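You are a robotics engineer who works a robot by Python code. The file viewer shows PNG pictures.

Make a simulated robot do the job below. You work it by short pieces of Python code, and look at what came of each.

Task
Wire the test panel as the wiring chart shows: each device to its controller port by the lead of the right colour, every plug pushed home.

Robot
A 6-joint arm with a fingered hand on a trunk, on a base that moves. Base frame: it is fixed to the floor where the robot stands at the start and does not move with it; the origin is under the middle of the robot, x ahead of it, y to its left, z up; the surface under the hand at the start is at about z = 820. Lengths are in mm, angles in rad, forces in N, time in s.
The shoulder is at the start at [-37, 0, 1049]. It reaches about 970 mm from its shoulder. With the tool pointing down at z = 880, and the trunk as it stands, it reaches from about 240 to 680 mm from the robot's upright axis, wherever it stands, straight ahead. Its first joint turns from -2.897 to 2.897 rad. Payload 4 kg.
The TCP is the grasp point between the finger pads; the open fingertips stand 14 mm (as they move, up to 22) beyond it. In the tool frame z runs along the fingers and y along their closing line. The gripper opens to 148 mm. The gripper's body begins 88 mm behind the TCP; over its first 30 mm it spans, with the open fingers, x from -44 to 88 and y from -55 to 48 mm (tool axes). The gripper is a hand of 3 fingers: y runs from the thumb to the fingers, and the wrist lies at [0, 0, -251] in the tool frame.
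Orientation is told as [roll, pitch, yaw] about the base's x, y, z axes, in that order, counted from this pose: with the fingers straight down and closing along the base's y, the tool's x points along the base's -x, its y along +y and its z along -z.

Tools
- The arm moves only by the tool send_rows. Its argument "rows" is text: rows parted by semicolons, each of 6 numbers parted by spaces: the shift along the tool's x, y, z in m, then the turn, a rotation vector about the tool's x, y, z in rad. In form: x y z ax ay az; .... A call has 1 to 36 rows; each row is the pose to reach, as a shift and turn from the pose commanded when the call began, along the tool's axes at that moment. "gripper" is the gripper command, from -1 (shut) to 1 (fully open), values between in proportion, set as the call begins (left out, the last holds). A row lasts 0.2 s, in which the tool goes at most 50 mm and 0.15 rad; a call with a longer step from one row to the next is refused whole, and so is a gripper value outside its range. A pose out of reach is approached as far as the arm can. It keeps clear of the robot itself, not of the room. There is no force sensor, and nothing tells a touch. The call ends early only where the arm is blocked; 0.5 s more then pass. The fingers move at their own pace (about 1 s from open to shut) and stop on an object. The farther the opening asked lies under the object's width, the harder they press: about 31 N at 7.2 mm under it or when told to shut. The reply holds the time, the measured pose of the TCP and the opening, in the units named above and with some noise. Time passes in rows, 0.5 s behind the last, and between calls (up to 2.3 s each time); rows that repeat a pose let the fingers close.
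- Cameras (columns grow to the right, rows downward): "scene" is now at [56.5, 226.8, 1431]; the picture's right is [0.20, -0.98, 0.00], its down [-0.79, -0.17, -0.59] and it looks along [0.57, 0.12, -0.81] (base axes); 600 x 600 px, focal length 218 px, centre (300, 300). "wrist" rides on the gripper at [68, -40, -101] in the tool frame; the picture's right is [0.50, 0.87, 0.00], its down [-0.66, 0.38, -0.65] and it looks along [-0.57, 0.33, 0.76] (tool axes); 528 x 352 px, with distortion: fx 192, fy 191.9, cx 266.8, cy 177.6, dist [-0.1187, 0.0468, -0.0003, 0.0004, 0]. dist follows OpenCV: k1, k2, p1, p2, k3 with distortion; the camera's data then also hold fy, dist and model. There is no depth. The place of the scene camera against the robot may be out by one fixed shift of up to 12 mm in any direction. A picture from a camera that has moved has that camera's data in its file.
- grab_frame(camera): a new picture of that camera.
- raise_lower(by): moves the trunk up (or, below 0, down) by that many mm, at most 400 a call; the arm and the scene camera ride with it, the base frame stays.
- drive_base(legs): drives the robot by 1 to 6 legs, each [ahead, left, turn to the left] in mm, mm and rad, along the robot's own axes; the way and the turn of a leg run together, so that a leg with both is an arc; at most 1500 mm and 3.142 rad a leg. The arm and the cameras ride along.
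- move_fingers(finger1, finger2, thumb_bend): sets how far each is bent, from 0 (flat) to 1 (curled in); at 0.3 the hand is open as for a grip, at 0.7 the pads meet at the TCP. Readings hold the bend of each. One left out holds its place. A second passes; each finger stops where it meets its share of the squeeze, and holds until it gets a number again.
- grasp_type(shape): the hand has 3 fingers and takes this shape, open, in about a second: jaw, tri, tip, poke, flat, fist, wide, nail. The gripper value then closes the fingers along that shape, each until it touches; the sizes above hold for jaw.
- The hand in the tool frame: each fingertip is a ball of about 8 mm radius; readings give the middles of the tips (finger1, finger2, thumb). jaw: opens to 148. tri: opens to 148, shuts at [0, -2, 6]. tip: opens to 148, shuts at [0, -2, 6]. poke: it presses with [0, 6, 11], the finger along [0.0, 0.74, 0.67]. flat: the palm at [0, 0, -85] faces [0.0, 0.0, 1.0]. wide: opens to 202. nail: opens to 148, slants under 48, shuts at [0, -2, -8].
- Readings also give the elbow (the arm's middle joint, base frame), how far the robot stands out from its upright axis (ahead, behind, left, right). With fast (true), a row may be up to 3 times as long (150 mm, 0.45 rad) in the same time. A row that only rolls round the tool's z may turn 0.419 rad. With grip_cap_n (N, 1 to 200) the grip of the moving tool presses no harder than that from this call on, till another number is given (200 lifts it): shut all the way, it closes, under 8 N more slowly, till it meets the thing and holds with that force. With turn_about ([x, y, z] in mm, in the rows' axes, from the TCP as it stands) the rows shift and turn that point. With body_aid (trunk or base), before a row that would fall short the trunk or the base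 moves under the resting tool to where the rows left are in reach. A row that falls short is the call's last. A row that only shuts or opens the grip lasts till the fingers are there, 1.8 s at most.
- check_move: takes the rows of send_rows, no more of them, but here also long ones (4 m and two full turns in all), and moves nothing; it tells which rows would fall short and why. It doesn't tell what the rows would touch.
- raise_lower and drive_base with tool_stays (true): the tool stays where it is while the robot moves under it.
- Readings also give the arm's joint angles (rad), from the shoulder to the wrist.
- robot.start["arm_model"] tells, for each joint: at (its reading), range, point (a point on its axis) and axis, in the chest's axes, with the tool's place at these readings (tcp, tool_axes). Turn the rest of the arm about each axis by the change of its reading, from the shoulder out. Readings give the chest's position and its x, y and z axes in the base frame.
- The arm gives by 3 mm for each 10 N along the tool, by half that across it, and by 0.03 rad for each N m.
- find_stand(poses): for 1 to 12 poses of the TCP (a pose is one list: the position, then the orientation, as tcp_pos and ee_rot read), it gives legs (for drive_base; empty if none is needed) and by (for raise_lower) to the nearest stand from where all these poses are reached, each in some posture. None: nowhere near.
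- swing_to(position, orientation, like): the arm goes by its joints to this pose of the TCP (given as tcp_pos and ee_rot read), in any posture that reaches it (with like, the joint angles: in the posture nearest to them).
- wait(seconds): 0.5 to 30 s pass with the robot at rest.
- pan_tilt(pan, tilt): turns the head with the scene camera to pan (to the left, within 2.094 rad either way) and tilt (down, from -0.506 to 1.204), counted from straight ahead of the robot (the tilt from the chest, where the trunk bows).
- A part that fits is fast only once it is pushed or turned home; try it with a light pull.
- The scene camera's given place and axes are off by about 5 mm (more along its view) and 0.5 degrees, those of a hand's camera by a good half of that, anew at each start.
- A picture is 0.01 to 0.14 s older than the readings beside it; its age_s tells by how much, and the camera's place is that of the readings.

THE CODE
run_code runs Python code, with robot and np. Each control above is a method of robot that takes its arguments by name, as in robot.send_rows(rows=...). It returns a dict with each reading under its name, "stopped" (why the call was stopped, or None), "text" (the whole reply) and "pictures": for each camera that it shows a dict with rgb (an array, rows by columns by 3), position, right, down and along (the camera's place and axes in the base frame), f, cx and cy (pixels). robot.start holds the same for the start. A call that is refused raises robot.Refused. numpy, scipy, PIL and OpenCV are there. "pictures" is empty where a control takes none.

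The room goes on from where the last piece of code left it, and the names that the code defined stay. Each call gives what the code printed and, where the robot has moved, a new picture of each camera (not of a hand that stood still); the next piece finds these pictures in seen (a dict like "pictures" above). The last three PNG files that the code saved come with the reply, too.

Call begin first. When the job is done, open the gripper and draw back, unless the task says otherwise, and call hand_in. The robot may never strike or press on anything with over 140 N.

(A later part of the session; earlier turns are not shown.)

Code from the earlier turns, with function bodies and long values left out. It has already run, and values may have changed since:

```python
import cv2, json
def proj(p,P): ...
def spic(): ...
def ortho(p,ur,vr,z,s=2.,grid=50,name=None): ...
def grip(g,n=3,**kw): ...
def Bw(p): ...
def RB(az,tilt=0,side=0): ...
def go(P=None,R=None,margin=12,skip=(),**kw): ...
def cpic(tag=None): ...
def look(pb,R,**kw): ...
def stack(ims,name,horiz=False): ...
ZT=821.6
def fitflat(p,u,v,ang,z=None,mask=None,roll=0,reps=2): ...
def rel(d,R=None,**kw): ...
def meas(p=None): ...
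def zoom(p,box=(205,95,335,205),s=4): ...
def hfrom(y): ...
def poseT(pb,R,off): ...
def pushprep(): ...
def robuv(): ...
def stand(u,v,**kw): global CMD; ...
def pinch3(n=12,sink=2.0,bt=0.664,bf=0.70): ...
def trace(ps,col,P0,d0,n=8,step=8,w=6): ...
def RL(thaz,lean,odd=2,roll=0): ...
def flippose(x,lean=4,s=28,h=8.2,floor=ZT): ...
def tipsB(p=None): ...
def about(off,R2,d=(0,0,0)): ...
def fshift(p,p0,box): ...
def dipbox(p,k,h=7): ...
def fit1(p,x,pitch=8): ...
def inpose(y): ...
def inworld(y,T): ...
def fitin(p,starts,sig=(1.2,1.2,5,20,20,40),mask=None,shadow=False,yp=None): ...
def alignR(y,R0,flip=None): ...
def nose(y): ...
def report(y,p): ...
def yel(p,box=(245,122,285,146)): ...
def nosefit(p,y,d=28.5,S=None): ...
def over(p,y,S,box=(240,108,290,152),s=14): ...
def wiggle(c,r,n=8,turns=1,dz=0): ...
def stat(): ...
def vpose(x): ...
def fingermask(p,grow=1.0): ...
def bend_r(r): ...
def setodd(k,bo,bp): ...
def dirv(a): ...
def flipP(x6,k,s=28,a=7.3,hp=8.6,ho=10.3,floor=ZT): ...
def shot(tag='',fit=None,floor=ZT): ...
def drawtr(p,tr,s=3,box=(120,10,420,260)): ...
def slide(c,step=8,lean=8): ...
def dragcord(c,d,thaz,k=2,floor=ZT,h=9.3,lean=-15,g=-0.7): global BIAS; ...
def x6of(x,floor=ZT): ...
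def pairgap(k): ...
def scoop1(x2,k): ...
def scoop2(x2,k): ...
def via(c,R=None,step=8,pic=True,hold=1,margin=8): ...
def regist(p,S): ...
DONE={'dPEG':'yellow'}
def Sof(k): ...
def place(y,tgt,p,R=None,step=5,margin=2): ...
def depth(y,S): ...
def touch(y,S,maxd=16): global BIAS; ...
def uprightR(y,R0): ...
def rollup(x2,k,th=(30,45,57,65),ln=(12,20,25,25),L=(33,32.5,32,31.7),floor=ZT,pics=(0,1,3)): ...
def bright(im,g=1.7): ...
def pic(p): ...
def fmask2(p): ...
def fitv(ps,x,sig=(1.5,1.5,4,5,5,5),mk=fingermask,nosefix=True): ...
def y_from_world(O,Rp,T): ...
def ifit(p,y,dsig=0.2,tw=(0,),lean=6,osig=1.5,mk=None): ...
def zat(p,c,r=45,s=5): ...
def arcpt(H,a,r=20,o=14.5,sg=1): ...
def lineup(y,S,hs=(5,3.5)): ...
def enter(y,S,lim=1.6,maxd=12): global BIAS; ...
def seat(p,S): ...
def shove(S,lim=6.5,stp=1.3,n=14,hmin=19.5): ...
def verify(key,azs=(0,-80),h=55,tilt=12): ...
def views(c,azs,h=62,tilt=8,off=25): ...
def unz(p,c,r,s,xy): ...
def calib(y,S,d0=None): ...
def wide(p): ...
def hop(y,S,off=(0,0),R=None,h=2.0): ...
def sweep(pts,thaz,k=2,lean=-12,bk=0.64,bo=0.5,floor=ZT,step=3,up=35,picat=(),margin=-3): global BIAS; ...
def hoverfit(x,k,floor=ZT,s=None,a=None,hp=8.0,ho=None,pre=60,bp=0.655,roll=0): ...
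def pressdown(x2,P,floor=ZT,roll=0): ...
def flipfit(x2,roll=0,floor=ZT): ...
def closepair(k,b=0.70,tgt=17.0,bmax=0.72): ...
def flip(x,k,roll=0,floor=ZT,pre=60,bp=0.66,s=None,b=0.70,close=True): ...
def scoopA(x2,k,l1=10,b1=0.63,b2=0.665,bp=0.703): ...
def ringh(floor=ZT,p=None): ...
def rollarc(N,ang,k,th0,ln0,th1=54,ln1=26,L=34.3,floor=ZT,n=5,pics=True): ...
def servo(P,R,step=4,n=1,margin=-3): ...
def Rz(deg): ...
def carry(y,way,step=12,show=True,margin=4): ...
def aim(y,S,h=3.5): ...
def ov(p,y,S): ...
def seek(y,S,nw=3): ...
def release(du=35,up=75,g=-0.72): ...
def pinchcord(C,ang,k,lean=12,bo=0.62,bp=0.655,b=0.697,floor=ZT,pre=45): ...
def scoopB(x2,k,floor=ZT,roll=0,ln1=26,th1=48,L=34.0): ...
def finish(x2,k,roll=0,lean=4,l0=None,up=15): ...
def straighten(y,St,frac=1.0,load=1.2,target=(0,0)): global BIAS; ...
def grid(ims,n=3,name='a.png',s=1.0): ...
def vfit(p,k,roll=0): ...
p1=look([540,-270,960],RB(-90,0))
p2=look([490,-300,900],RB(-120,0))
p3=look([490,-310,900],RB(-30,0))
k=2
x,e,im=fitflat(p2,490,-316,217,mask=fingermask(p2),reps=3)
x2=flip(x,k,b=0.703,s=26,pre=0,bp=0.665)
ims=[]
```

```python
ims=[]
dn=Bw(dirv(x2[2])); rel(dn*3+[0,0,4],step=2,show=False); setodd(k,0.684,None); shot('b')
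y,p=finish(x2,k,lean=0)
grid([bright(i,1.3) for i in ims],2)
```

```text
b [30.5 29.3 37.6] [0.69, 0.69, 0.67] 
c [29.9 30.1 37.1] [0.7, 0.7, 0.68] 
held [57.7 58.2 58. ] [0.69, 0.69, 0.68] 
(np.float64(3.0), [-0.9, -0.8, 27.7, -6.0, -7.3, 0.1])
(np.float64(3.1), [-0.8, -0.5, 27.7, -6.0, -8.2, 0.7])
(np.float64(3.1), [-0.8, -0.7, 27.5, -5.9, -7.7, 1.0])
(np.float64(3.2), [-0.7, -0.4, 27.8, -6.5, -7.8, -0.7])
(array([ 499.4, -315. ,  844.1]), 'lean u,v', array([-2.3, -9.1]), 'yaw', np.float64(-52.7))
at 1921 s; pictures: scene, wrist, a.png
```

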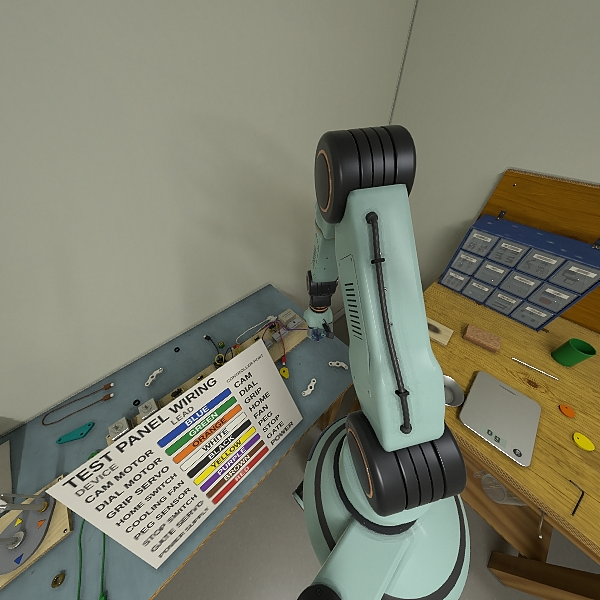

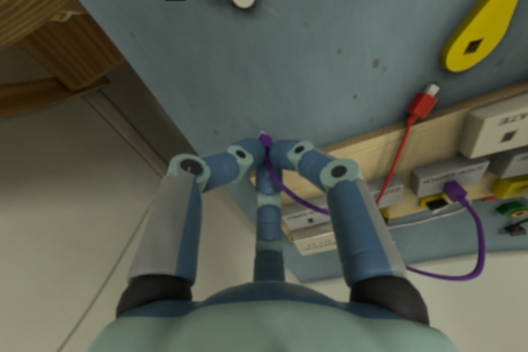

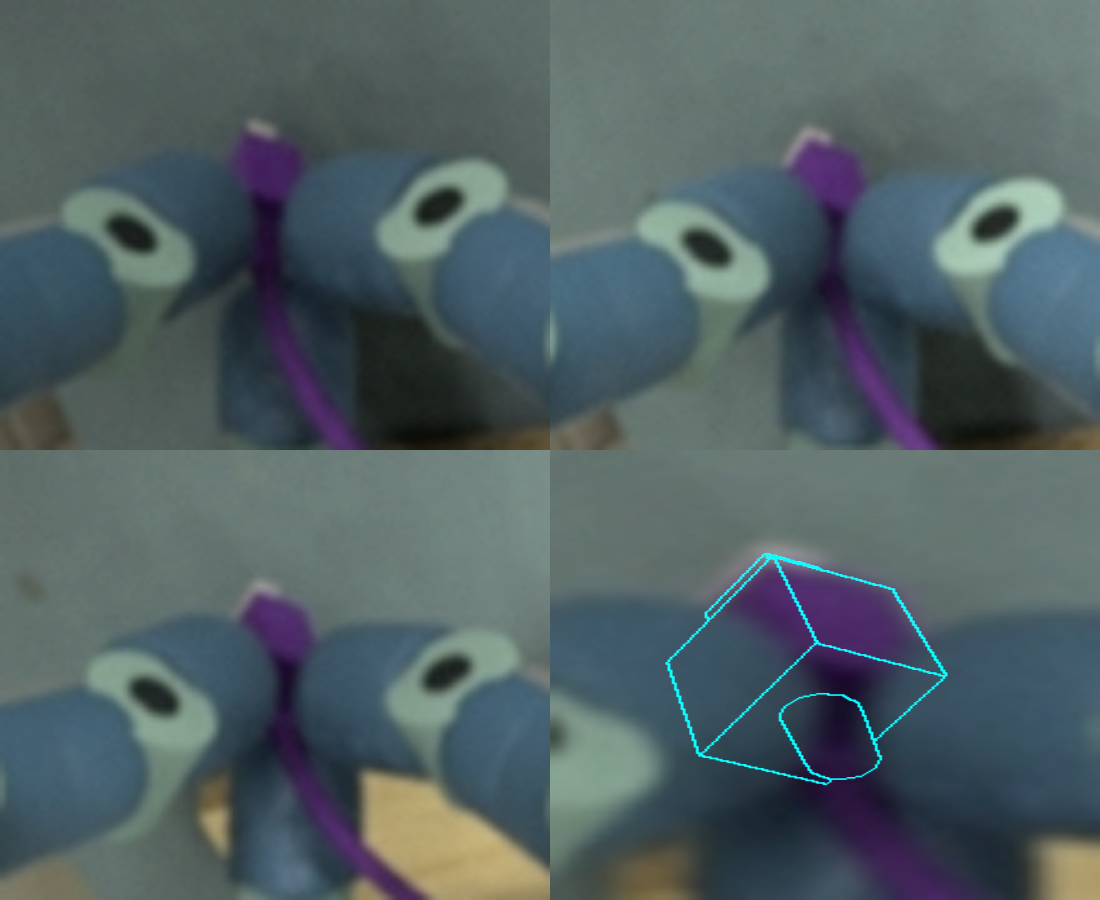

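```python
ims=[]
y,p=calib(y,np.array([508,-315,ZT])); ims=ims[-1:]
S=Sof('cSTOP')
def fly(way,margin=4,step=12):
    for c,az in way:
        R=RB(az,0); go(poseT(c,R,[0,0,6]),R,step=step,astep=0.09,hold=1,show=False,margin=margin); p=cpic(); wide(p)
    return p
p=fly([((540,-320,930),-15),((680,-300,960),5),((770,-160,960),20),((730,-30,960),30)])
grid(ims,3)
```

```text
fit [-1.5 -0.4 27.7 -5.2 -7.1 -8.9] 4.8 [ 499.9 -314.9  844. ] lean u,v [-2.7 -8.4] yaw -43.8
fit [-1.7 -1.2 27.7 -4.  -7.2 -2.5] 2.3 [ 507.  -314.8  832. ] lean u,v [-0.8  0.9] yaw -50.4
fit [-2.  -1.3 27.7 -3.4 -7.1 -2.9] 2.1 [ 508.  -314.5  828.5] lean u,v [-0.4  0.6] yaw -49.9
touch [(np.float64(4.0), np.float64(-0.7)), (np.float64(2.3), np.float64(-0.7)), (np.float64(1.5), np.float64(0.0)), (np.float64(-0.7), np.float64(-0.6)), (np.float64(-2.4), np.float64(-0.7)), (np.float64(-4.2), np.float64(-0.9)), (np.float64(-5.1), np.float64(-0.2)), (np.float64(-5.5), np.float64(1.0)), (np.float64(-4.5), np.float64(3.6))] d 23.6
fit [ -1.2  -2.1  23.6   0.3 -10.   -3.4] 2.5 [ 505.4 -314.6  826.4] lean u,v [-4.7  1.7] yaw -49.2
at 1941 s; pictures: scene, wrist
```

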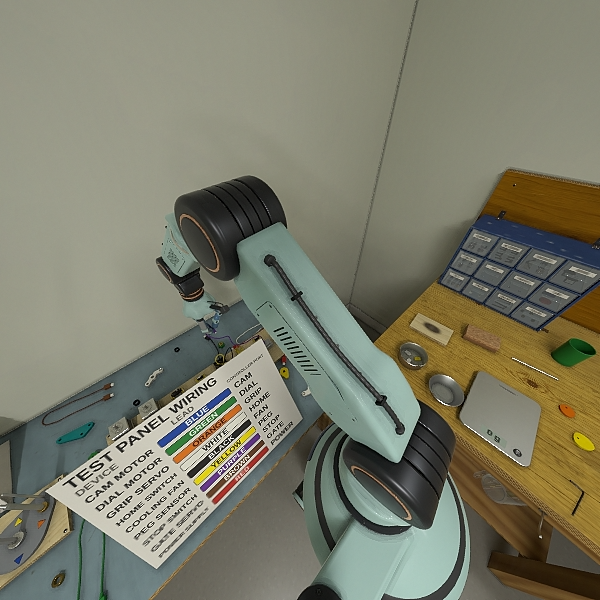

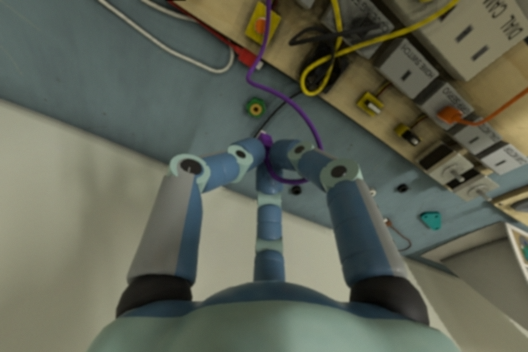

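```python
ims=[]
p=fly([((730,-30,1090),30),((640,-20,1080),30),((615,-25,1000),30),((600,-30,930),30)])
grid(ims,2)
```

```text
at 1949 s; pictures: scene, wrist, a.png
```

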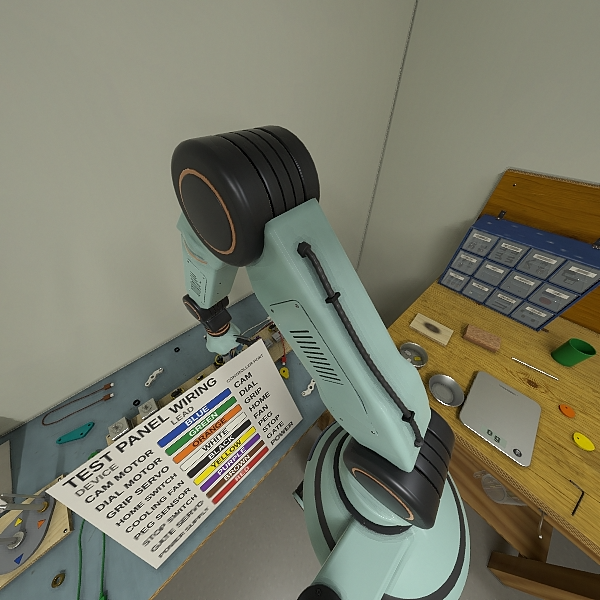

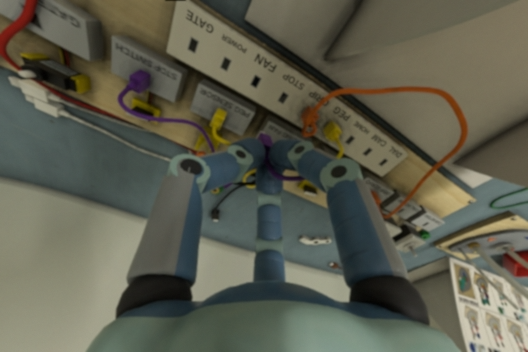

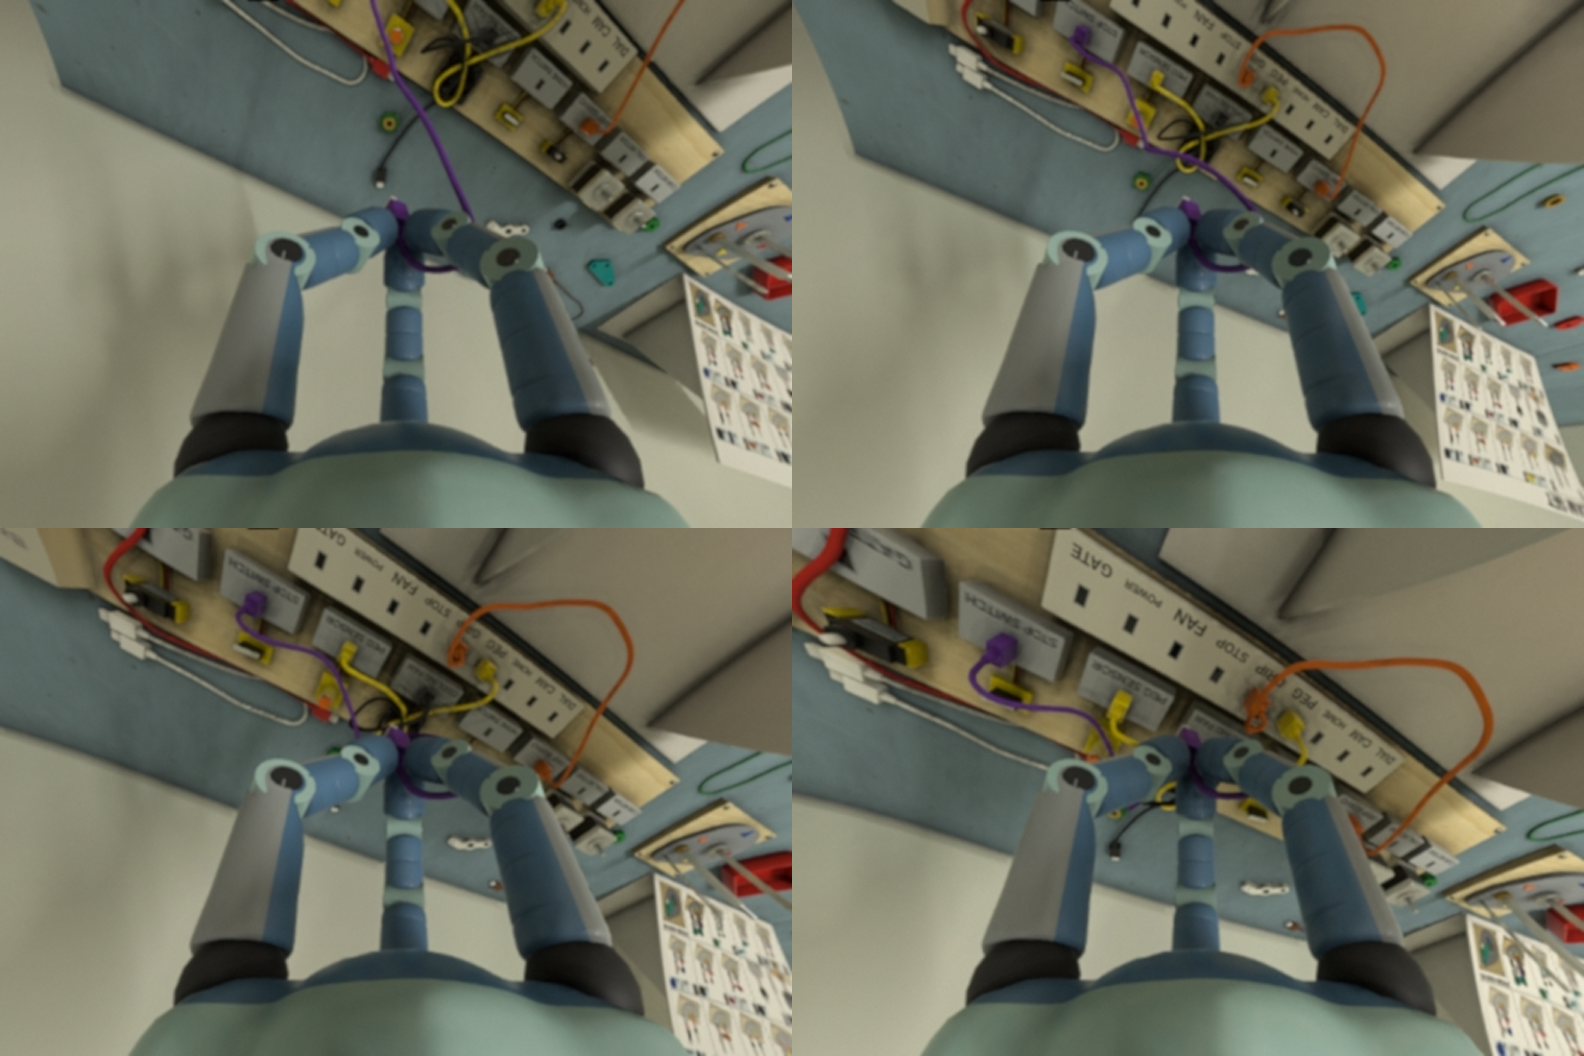

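```python
ims=[]
y,im=ifit(p,y,tw=(0,-20,20),lean=10)
St=S+[2,-15,0]
p=place(y,St+[6,0,20],p); y,im=ifit(p,y,tw=(0,-15,15)); pic(p)
p=place(y,St+[0,0,7],p); y,im=ifit(p,y); pic(p)
y=touch(y,St); p=cpic(); y,im=ifit(p,y); pic(p)
grid(ims,3)
```

```text
fit [-1.6 -3.1 23.6  0.8 -7.6  5.9] 5.2 [599.5 -38.1 897. ] lean u,v [-1.  -7.7] yaw -5.6
fit [-1.5 -3.7 23.6 -0.3 -6.3 -2.5] 4.8 [582.8 -43.9 871.3] lean u,v [1.3 1.4] yaw 8.4
fit [-1.3 -3.7 23.6 -1.5 -6.8  1.1] 3.2 [575.6 -46.6 860.3] lean u,v [ 1.2 -0.6] yaw -3.3
touch [(np.float64(5.3), np.float64(-0.9)), (np.float64(3.9), np.float64(-0.6)), (np.float64(1.8), np.float64(-1.1)), (np.float64(1.1), np.float64(-0.2)), (np.float64(-0.9), np.float64(-0.7)), (np.float64(-1.4), np.float64(0.5)), (np.float64(-2.4), np.float64(1.0)), (np.float64(-2.8), np.float64(2.2)), (np.float64(-1.5), np.float64(5.2))] d 22.8
fit [-0.7 -3.6 22.8 -0.8 -7.6  0.5] 2.5 [574.9 -46.1 856.2] lean u,v [ 0.6 -1.4] yaw -2.8
at 1959 s; pictures: scene, wrist, a.png
```

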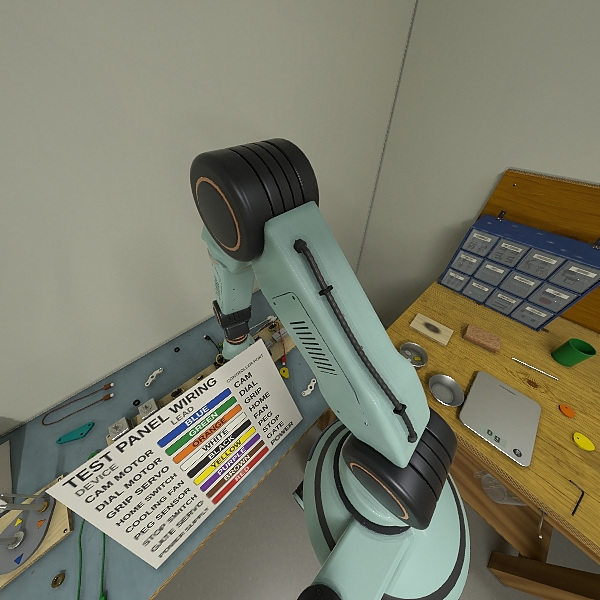

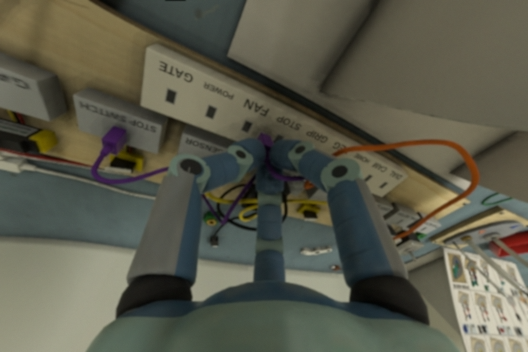

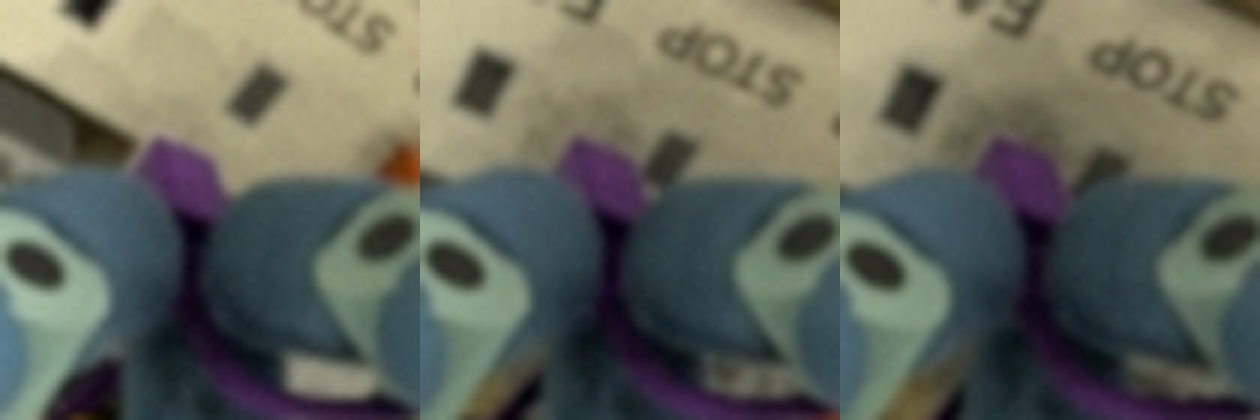

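```python
ims=[]
y[2]=22.0; y,im=ifit(p,y)
rel([0,0,2],show=False); p=cpic()
p=place(y,S+[0,0,6],p,margin=-2)
o,p=aim(y,S); ov(p,y,S+o); y1,im=ifit(p,y,lean=4,osig=0.8)
n,er,p=seek(y,S+o); ov(p,y,S+o); y1,im=ifit(p,y,lean=4,osig=0.8)
grid(ims,3)
```

```text
fit [-0.3 -3.6 22.  -1.  -8.4  0.1] 2.5 [574.5 -46.5 857. ] lean u,v [ 0.7 -2.1] yaw -2.4
aim resid [-0.2 -0.3  0. ] o [-0.   1.3  0. ] 3
fit [-0.3 -3.6 22.  -1.1 -7.7  5.5] 5.1 [574.1 -27.7 856.9] lean u,v [0.1 0.5] yaw -5.5
enter [(3.8, 1.1), (0.7, -0.5), (0.3, 0.6), (-1.9, -0.1), (-2.2, 1.1), (-3.6, 1.2), (-4.0, 2.3)] xy [2.5 0.2]
fit [-0.2 -3.6 22.  -1.  -8.7  1.9] 2.1 [576.5 -29.1 848.5] lean u,v [ 0.2 -0.5] yaw -1.9
at 1966 s; pictures: scene, wrist, a.png
```

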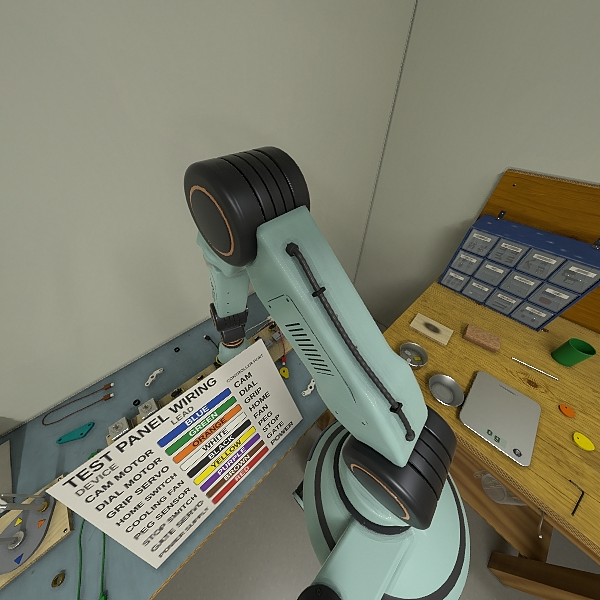

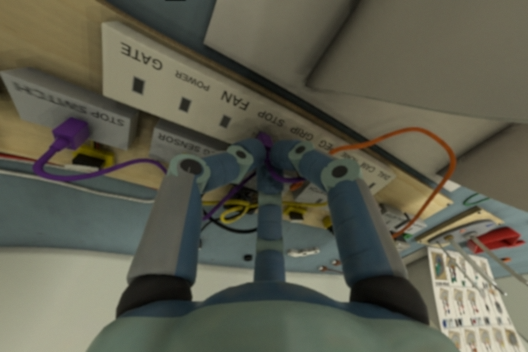

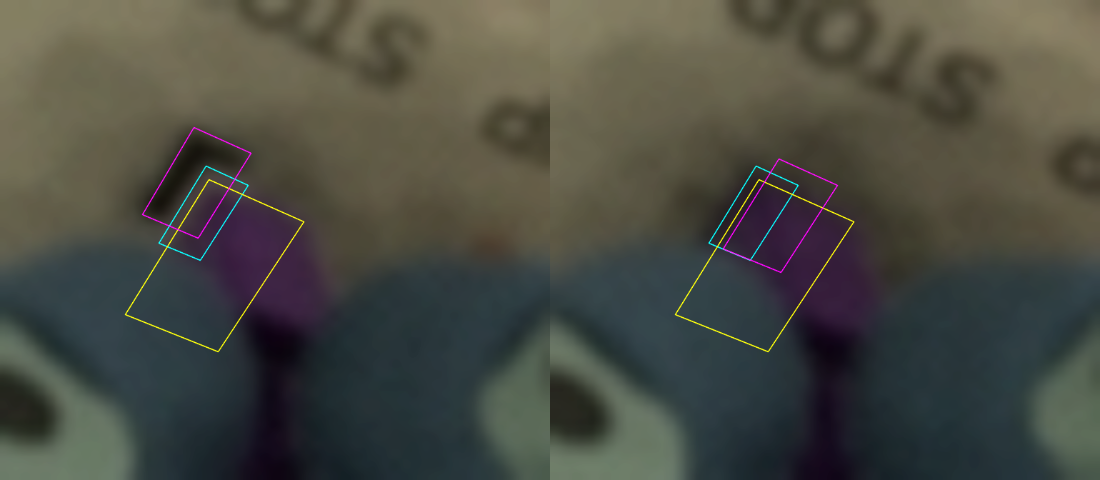

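```python
ims=[]
print(regist(p,S))
h,er,p=shove(S,n=18,hmin=18); x,im=seat(p,S); pic(p)
if x[2]-S[2]<1.8 and h<27:
    release(du=30,up=95); DONE['cSTOP']='purple'
grid(ims,4)
```

```text
(array([1.5, 0.4, 0. ]), 4)
shove [(26.0, 3.0), (25.6, 3.9), (23.7, 3.3), (22.1, 3.0), (21.7, 3.9), (21.6, 5.1), (21.6, 6.4), (21.4, 7.5)] er [-0.  -0.6  7.5]
shoulder h 0.8 off [-0. -0.] ang [ 0.3 -0.1 -0.4] e 3.0 ring h 21.3
at 1978 s; pictures: scene, wrist
```

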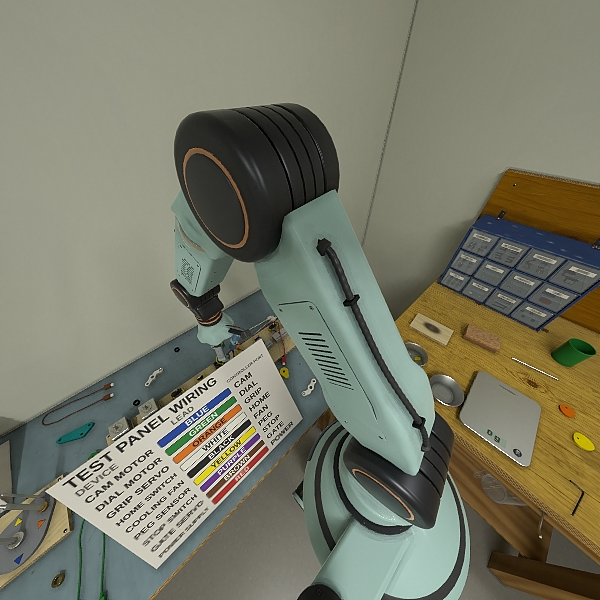

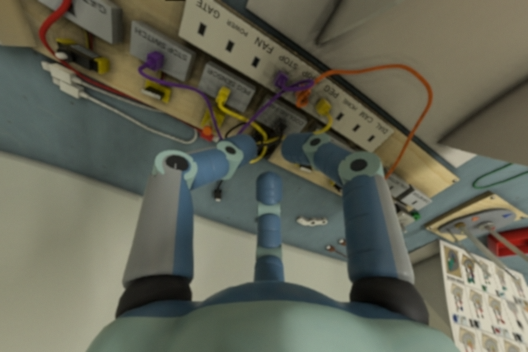

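```python
ims=[]
grip(-0.3,3)
look([690,-40,1010],RB(0,-5)); wide(cpic())
ps=views([790,-15,ZT],(0,-80),h=85)
wide(ps[1]); ims.append(np.hstack([ortho(q,(660,870),(-90,40),ZT+4,s=3,grid=20) for q in ps]))
grid(ims,2)
x,e,im=fitflat(ps[0],820,-13,20,mask=fingermask(ps[0]),reps=3); print(x,e)
```

```text
[819.7 -13.1  20.5] 4.292765010461196
at 1985 s; pictures: scene, wrist, a.png
```

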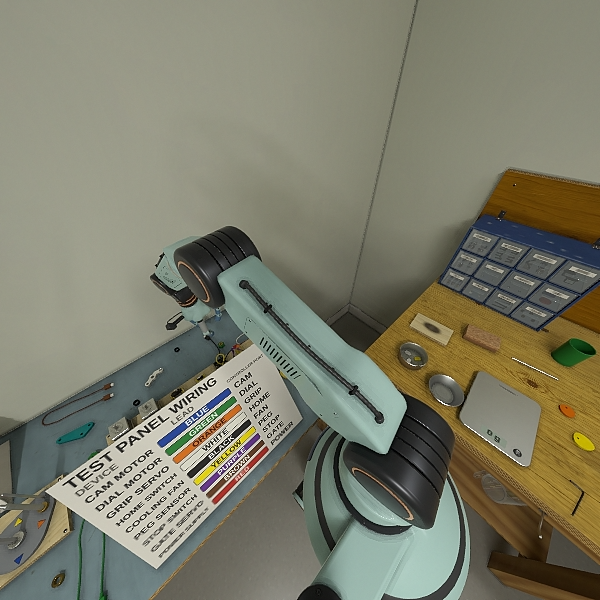

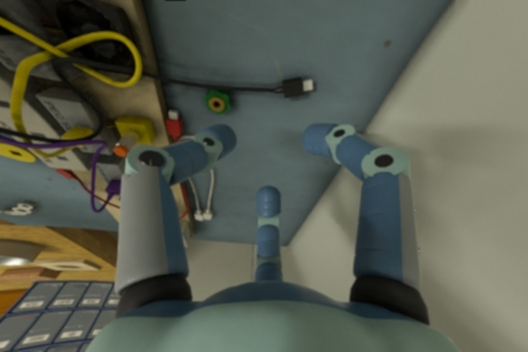

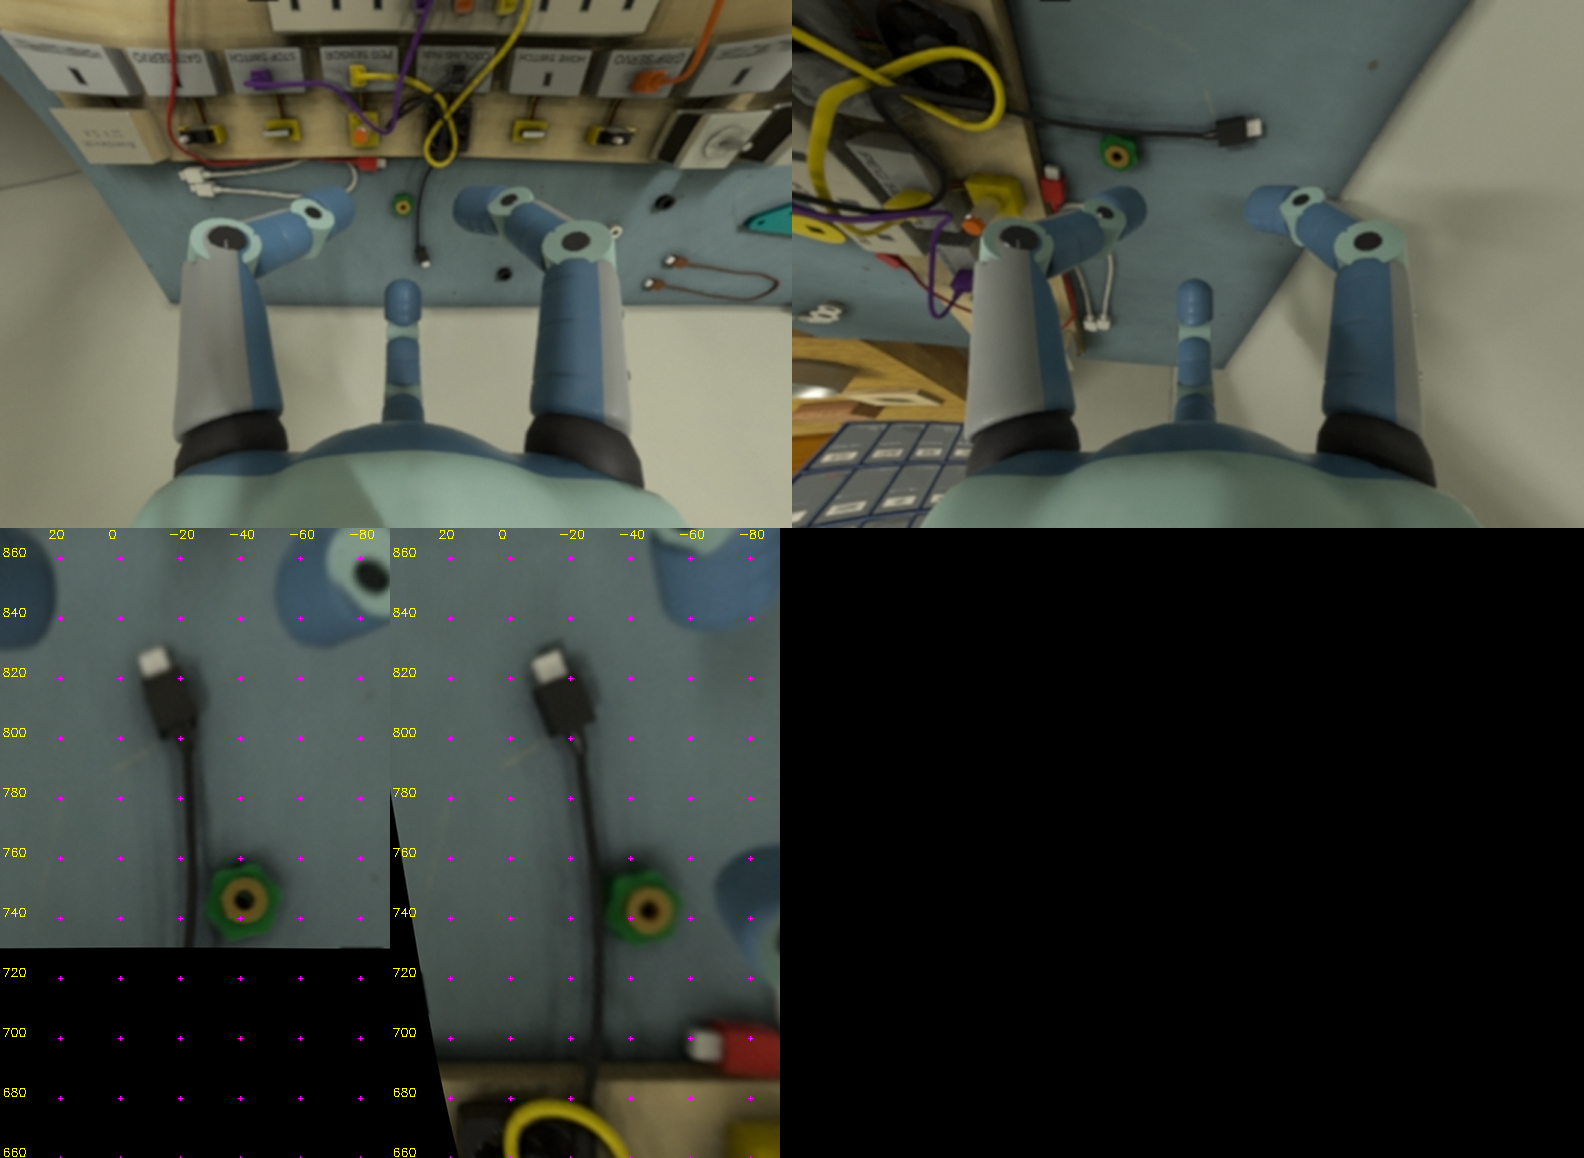

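```python
ims=[]; k=0
x2=flip(x,k,b=0.695,s=26,pre=50,bp=0.648)
grid([bright(i,1.6) for i in ims],3)
```

```text
fit [819.2 -14.3  21. ] 4.4
resid [-0.2  0.3 -6.2]
down [10.7  9.3  8.6] [0.58, 0.64, 0.64] 
pair gap 17.9 [11.8  8.2 10.6] [0.57, 0.68, 0.69]
at 1993 s; pictures: scene, wrist, a.png
```

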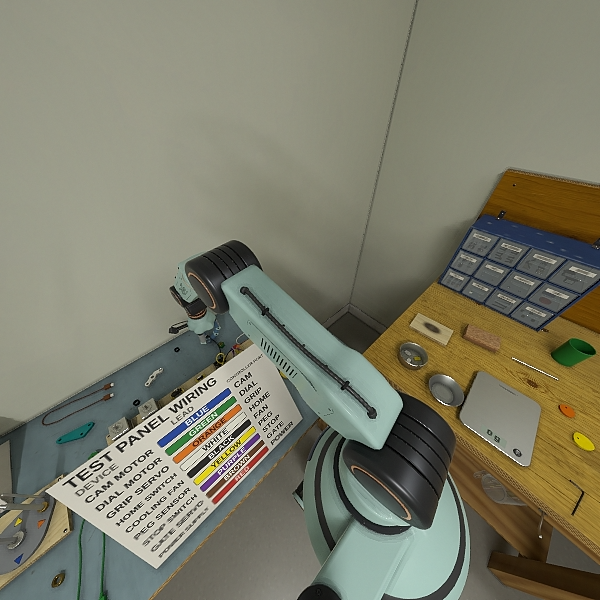

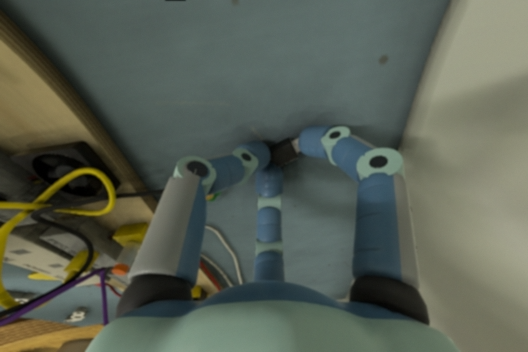

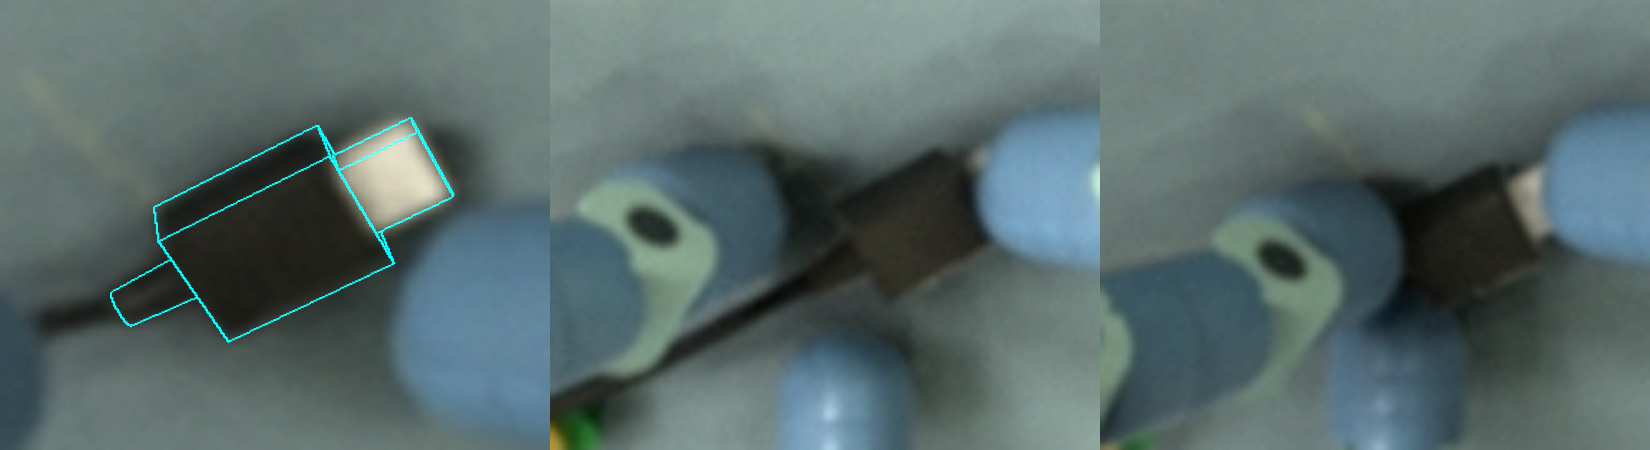

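```python
ims=[]
setodd(k,None,0.655); rel([0,0,12],step=3,show=False)
x2=flip(x2-[4,1.5,3],k,b=0.695,s=27,pre=0,bp=0.66,close=False)
grid([bright(i,1.6) for i in ims],3)
```

```text
fit [818.  -19.2   8.4] 5.3
resid [-1.4  0.3 -3.8]
down [12.8 10.1 10.1] [0.57, 0.66, 0.66]
at 2001 s; pictures: scene, wrist, a.png
```

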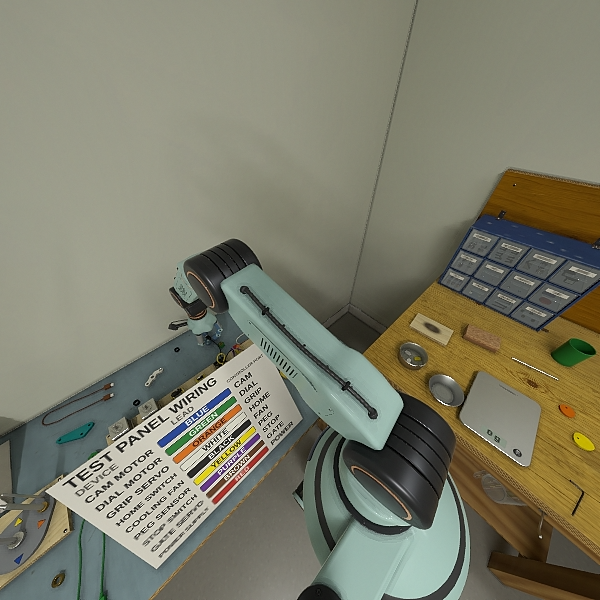

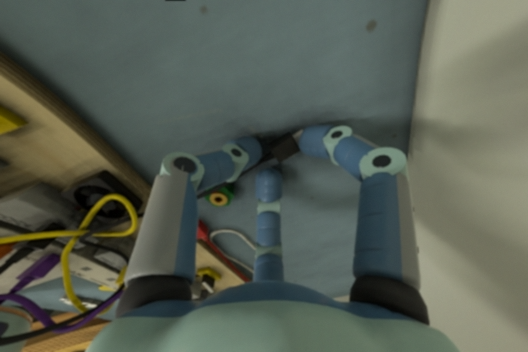

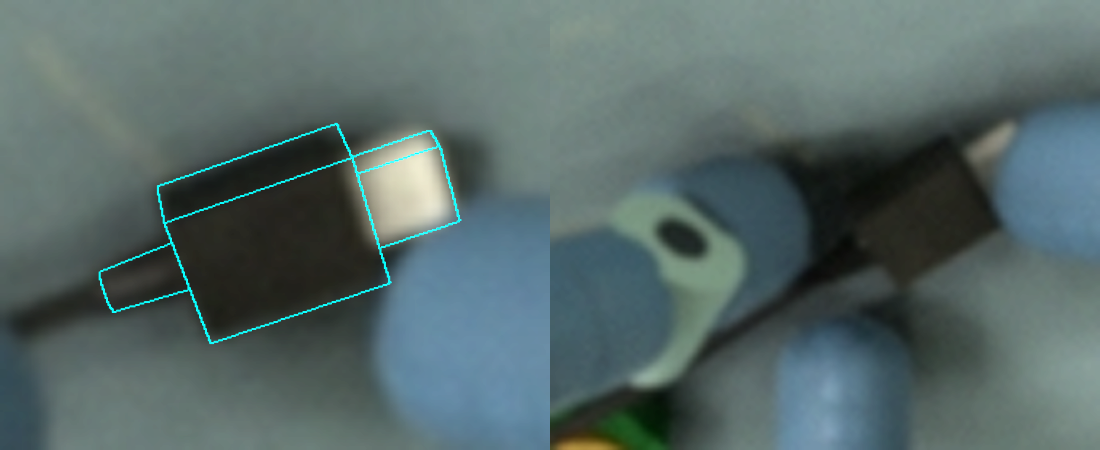

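```python
ims=[]
dn=Bw(dirv(x2[2])); rel(dn*-0.8+[0,0,-2.0],step=1,hold=1,show=False); shot('down')
setodd(k,None,0.697); shot('gap %s'%pairgap(k))
grid([bright(i,1.6) for i in ims],3)
```

```text
down [10.5  8.3  8.3] [0.58, 0.66, 0.66] 
gap 15.8 [10.3  9.2  8.1] [0.57, 0.7, 0.69]
at 2004 s; pictures: scene, wrist, a.png
```

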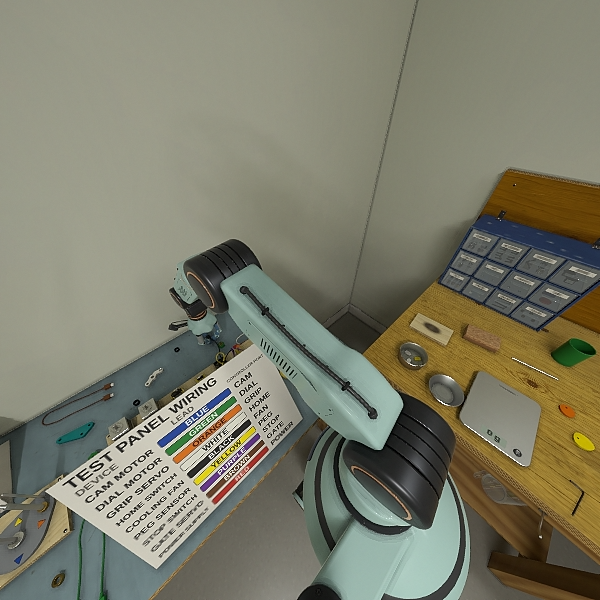

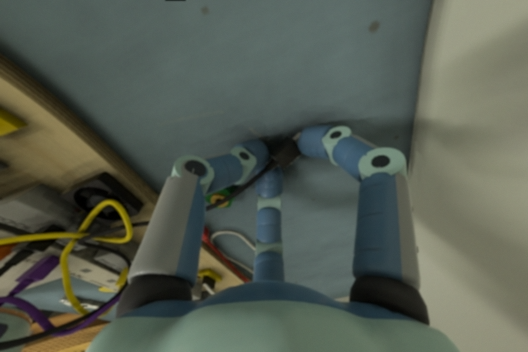

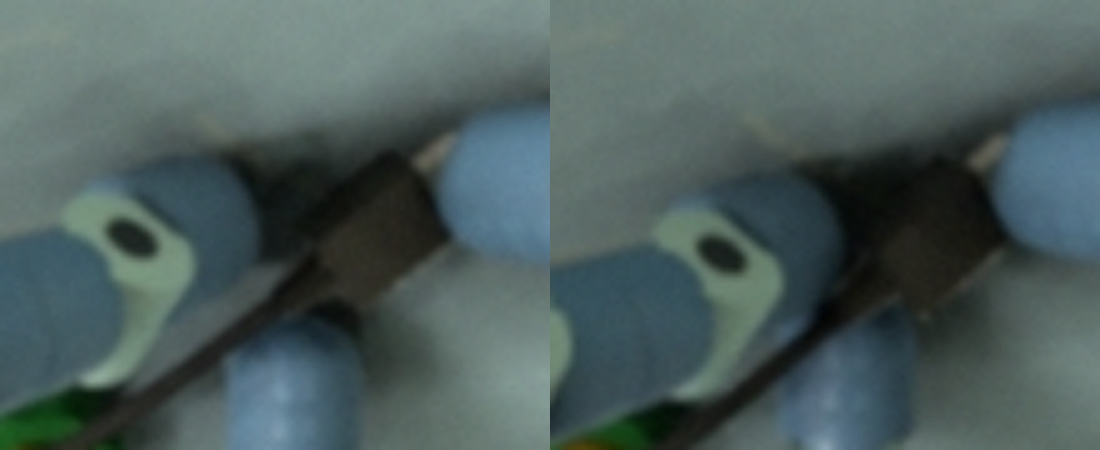

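```python
ims=[]
scoopA(x2,k,bp=0.697)
dn=Bw(dirv(x2[2])); rel(dn*3+[0,0,4],step=2,show=False); setodd(k,0.684,None); shot('b')
grid([bright(i,1.6) for i in ims],2)
```

```text
pair 0.704 14.0
10 gap 14.0 [15.7  9.7  9.3] [0.57, 0.7, 0.7] 
a gap 14.0 [31.6 19.8 19.6] [0.63, 0.7, 0.69] 
a2 gap 14.9 [33.8 25.7 25.6] [0.67, 0.69, 0.7] 
b [36.9 29.6 28.7] [0.68, 0.7, 0.7]
at 2017 s; pictures: scene, wrist, a.png
```

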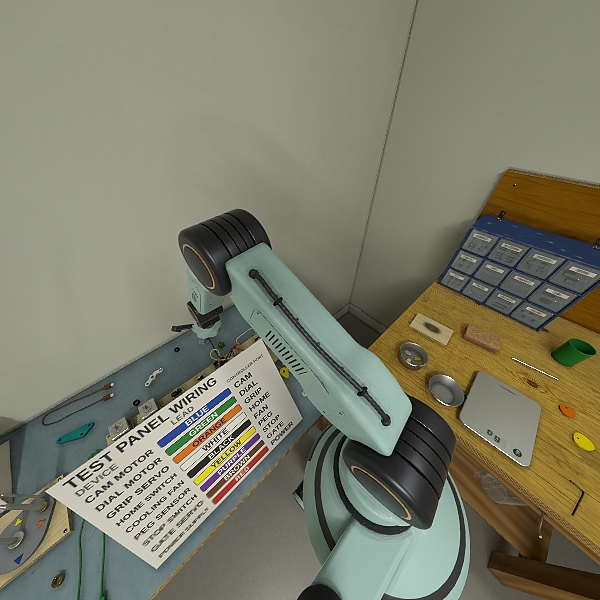

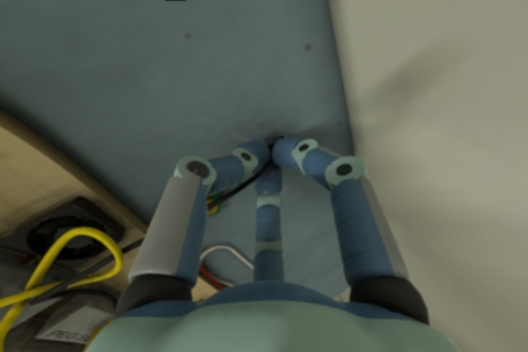

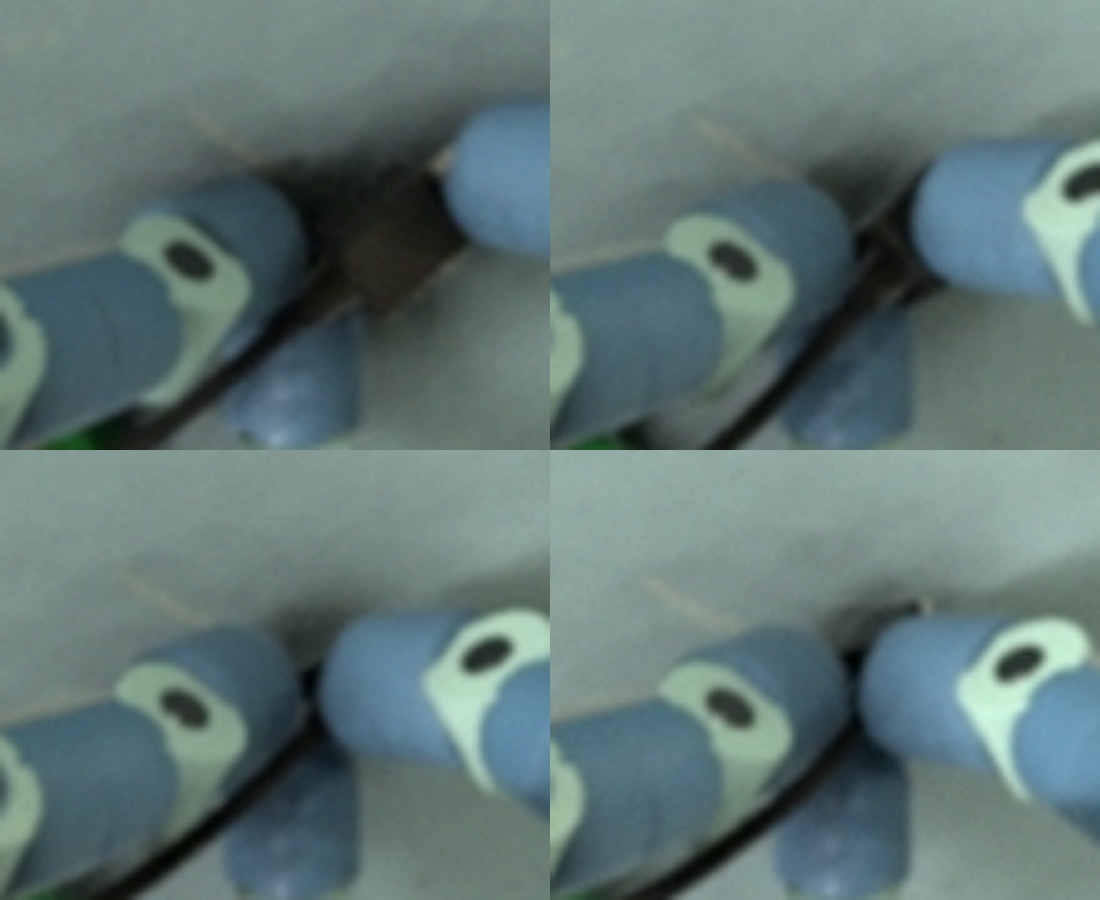

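```python
ims=[]
y,p=finish(x2,k,lean=0)
grid([bright(i,1.6) for i in ims],3)
```

```text
c [36.3 28.4 28.2] [0.69, 0.69, 0.69] 
held [60.1 58.4 58.6] [0.7, 0.69, 0.68] 
(np.float64(1.5), [1.4, 0.4, 29.2, 22.8, 12.5, -80.6])
(np.float64(1.5), [1.6, 0.1, 29.3, 20.5, 14.5, -79.9])
(np.float64(1.6), [1.3, -0.0, 29.2, 21.9, 14.6, -78.2])
(np.float64(1.6), [1.3, -0.1, 29.4, 22.3, 15.9, -80.3])
(array([820. , -17.8, 847.1]), 'lean u,v', array([24.9,  4.3]), 'yaw', np.float64(-62.5))
at 2022 s; pictures: scene, wrist, a.png
```

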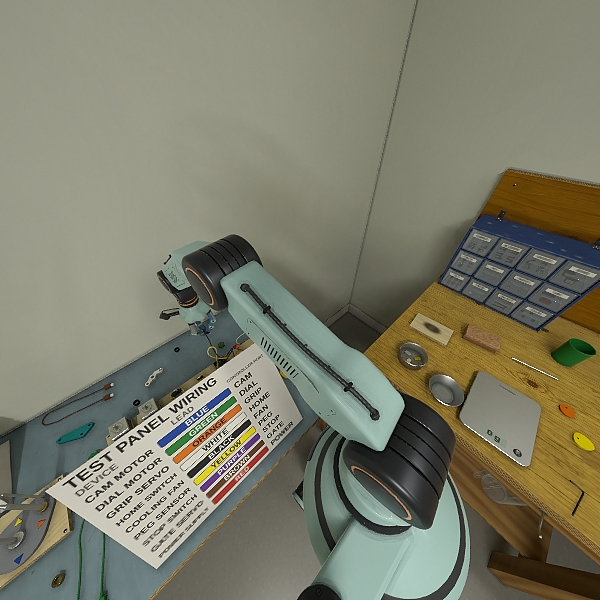

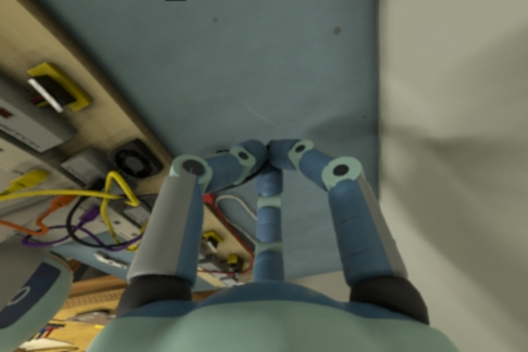

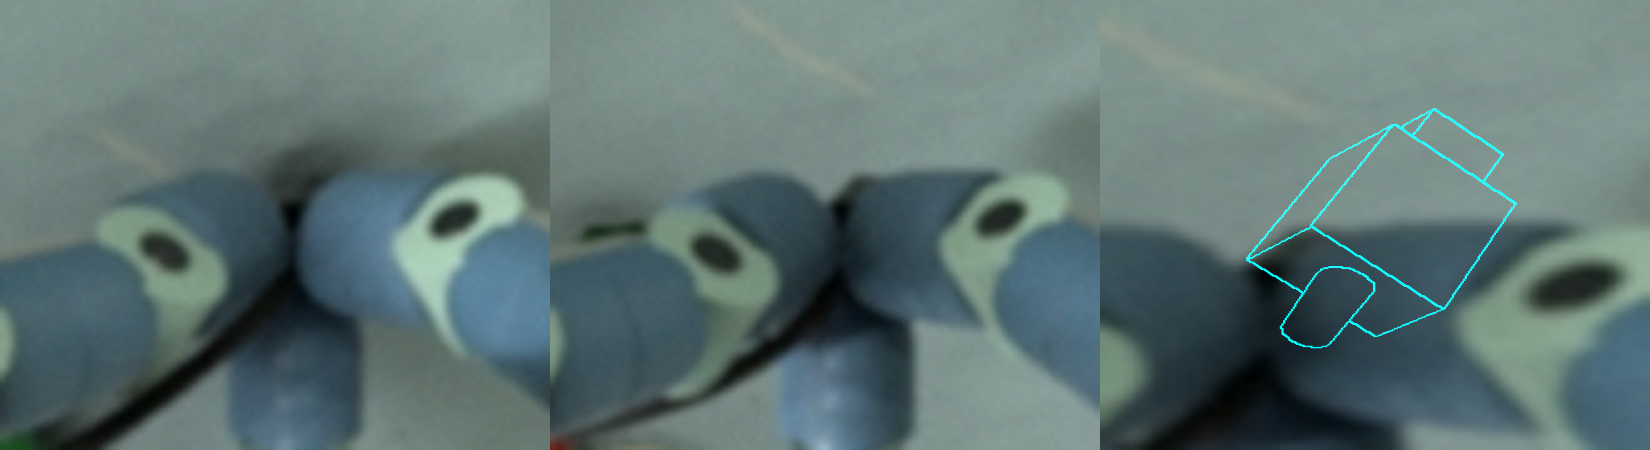

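```python
y,e,im,al=fitin(p,[(0,1,d,lx,ly,t) for d in (24,28) for lx,ly in [(0,15),(-10,15),(0,25),(-10,5)] for t in (-60,-90)],mask=fmask2(p),sig=(1.5,1.5,1.5,20,20,40))
for a in al[:6]: print(a)
sp=spic(); P=meas(p)[0]; q=proj(sp,P).astype(int)
z=cv2.resize(sp['rgb'][q[1]-15:q[1]+25,q[0]-20:q[0]+20],None,fx=12,fy=12,interpolation=cv2.INTER_CUBIC)
grid([bright(im,2),bright(z,1.5),bright(zoom(p,(245,125,295,170),10),2.5)],3)
```

```text
(np.float64(1.6), [-0.1, 1.0, 24.0, -5.5, 14.2, -81.3])
(np.float64(1.6), [-0.3, 0.9, 27.9, -6.9, 15.2, -85.5])
(np.float64(1.6), [-0.1, 1.1, 24.0, -5.6, 13.7, -80.4])
(np.float64(1.6), [-0.2, 1.0, 28.0, -6.3, 15.6, -89.9])
(np.float64(1.7), [-0.1, 0.9, 24.0, -4.1, 15.1, -87.6])
(np.float64(2.1), [0.4, 0.3, 28.1, -5.4, 18.1, -101.6])
at 2022 s; pictures: a.png
```

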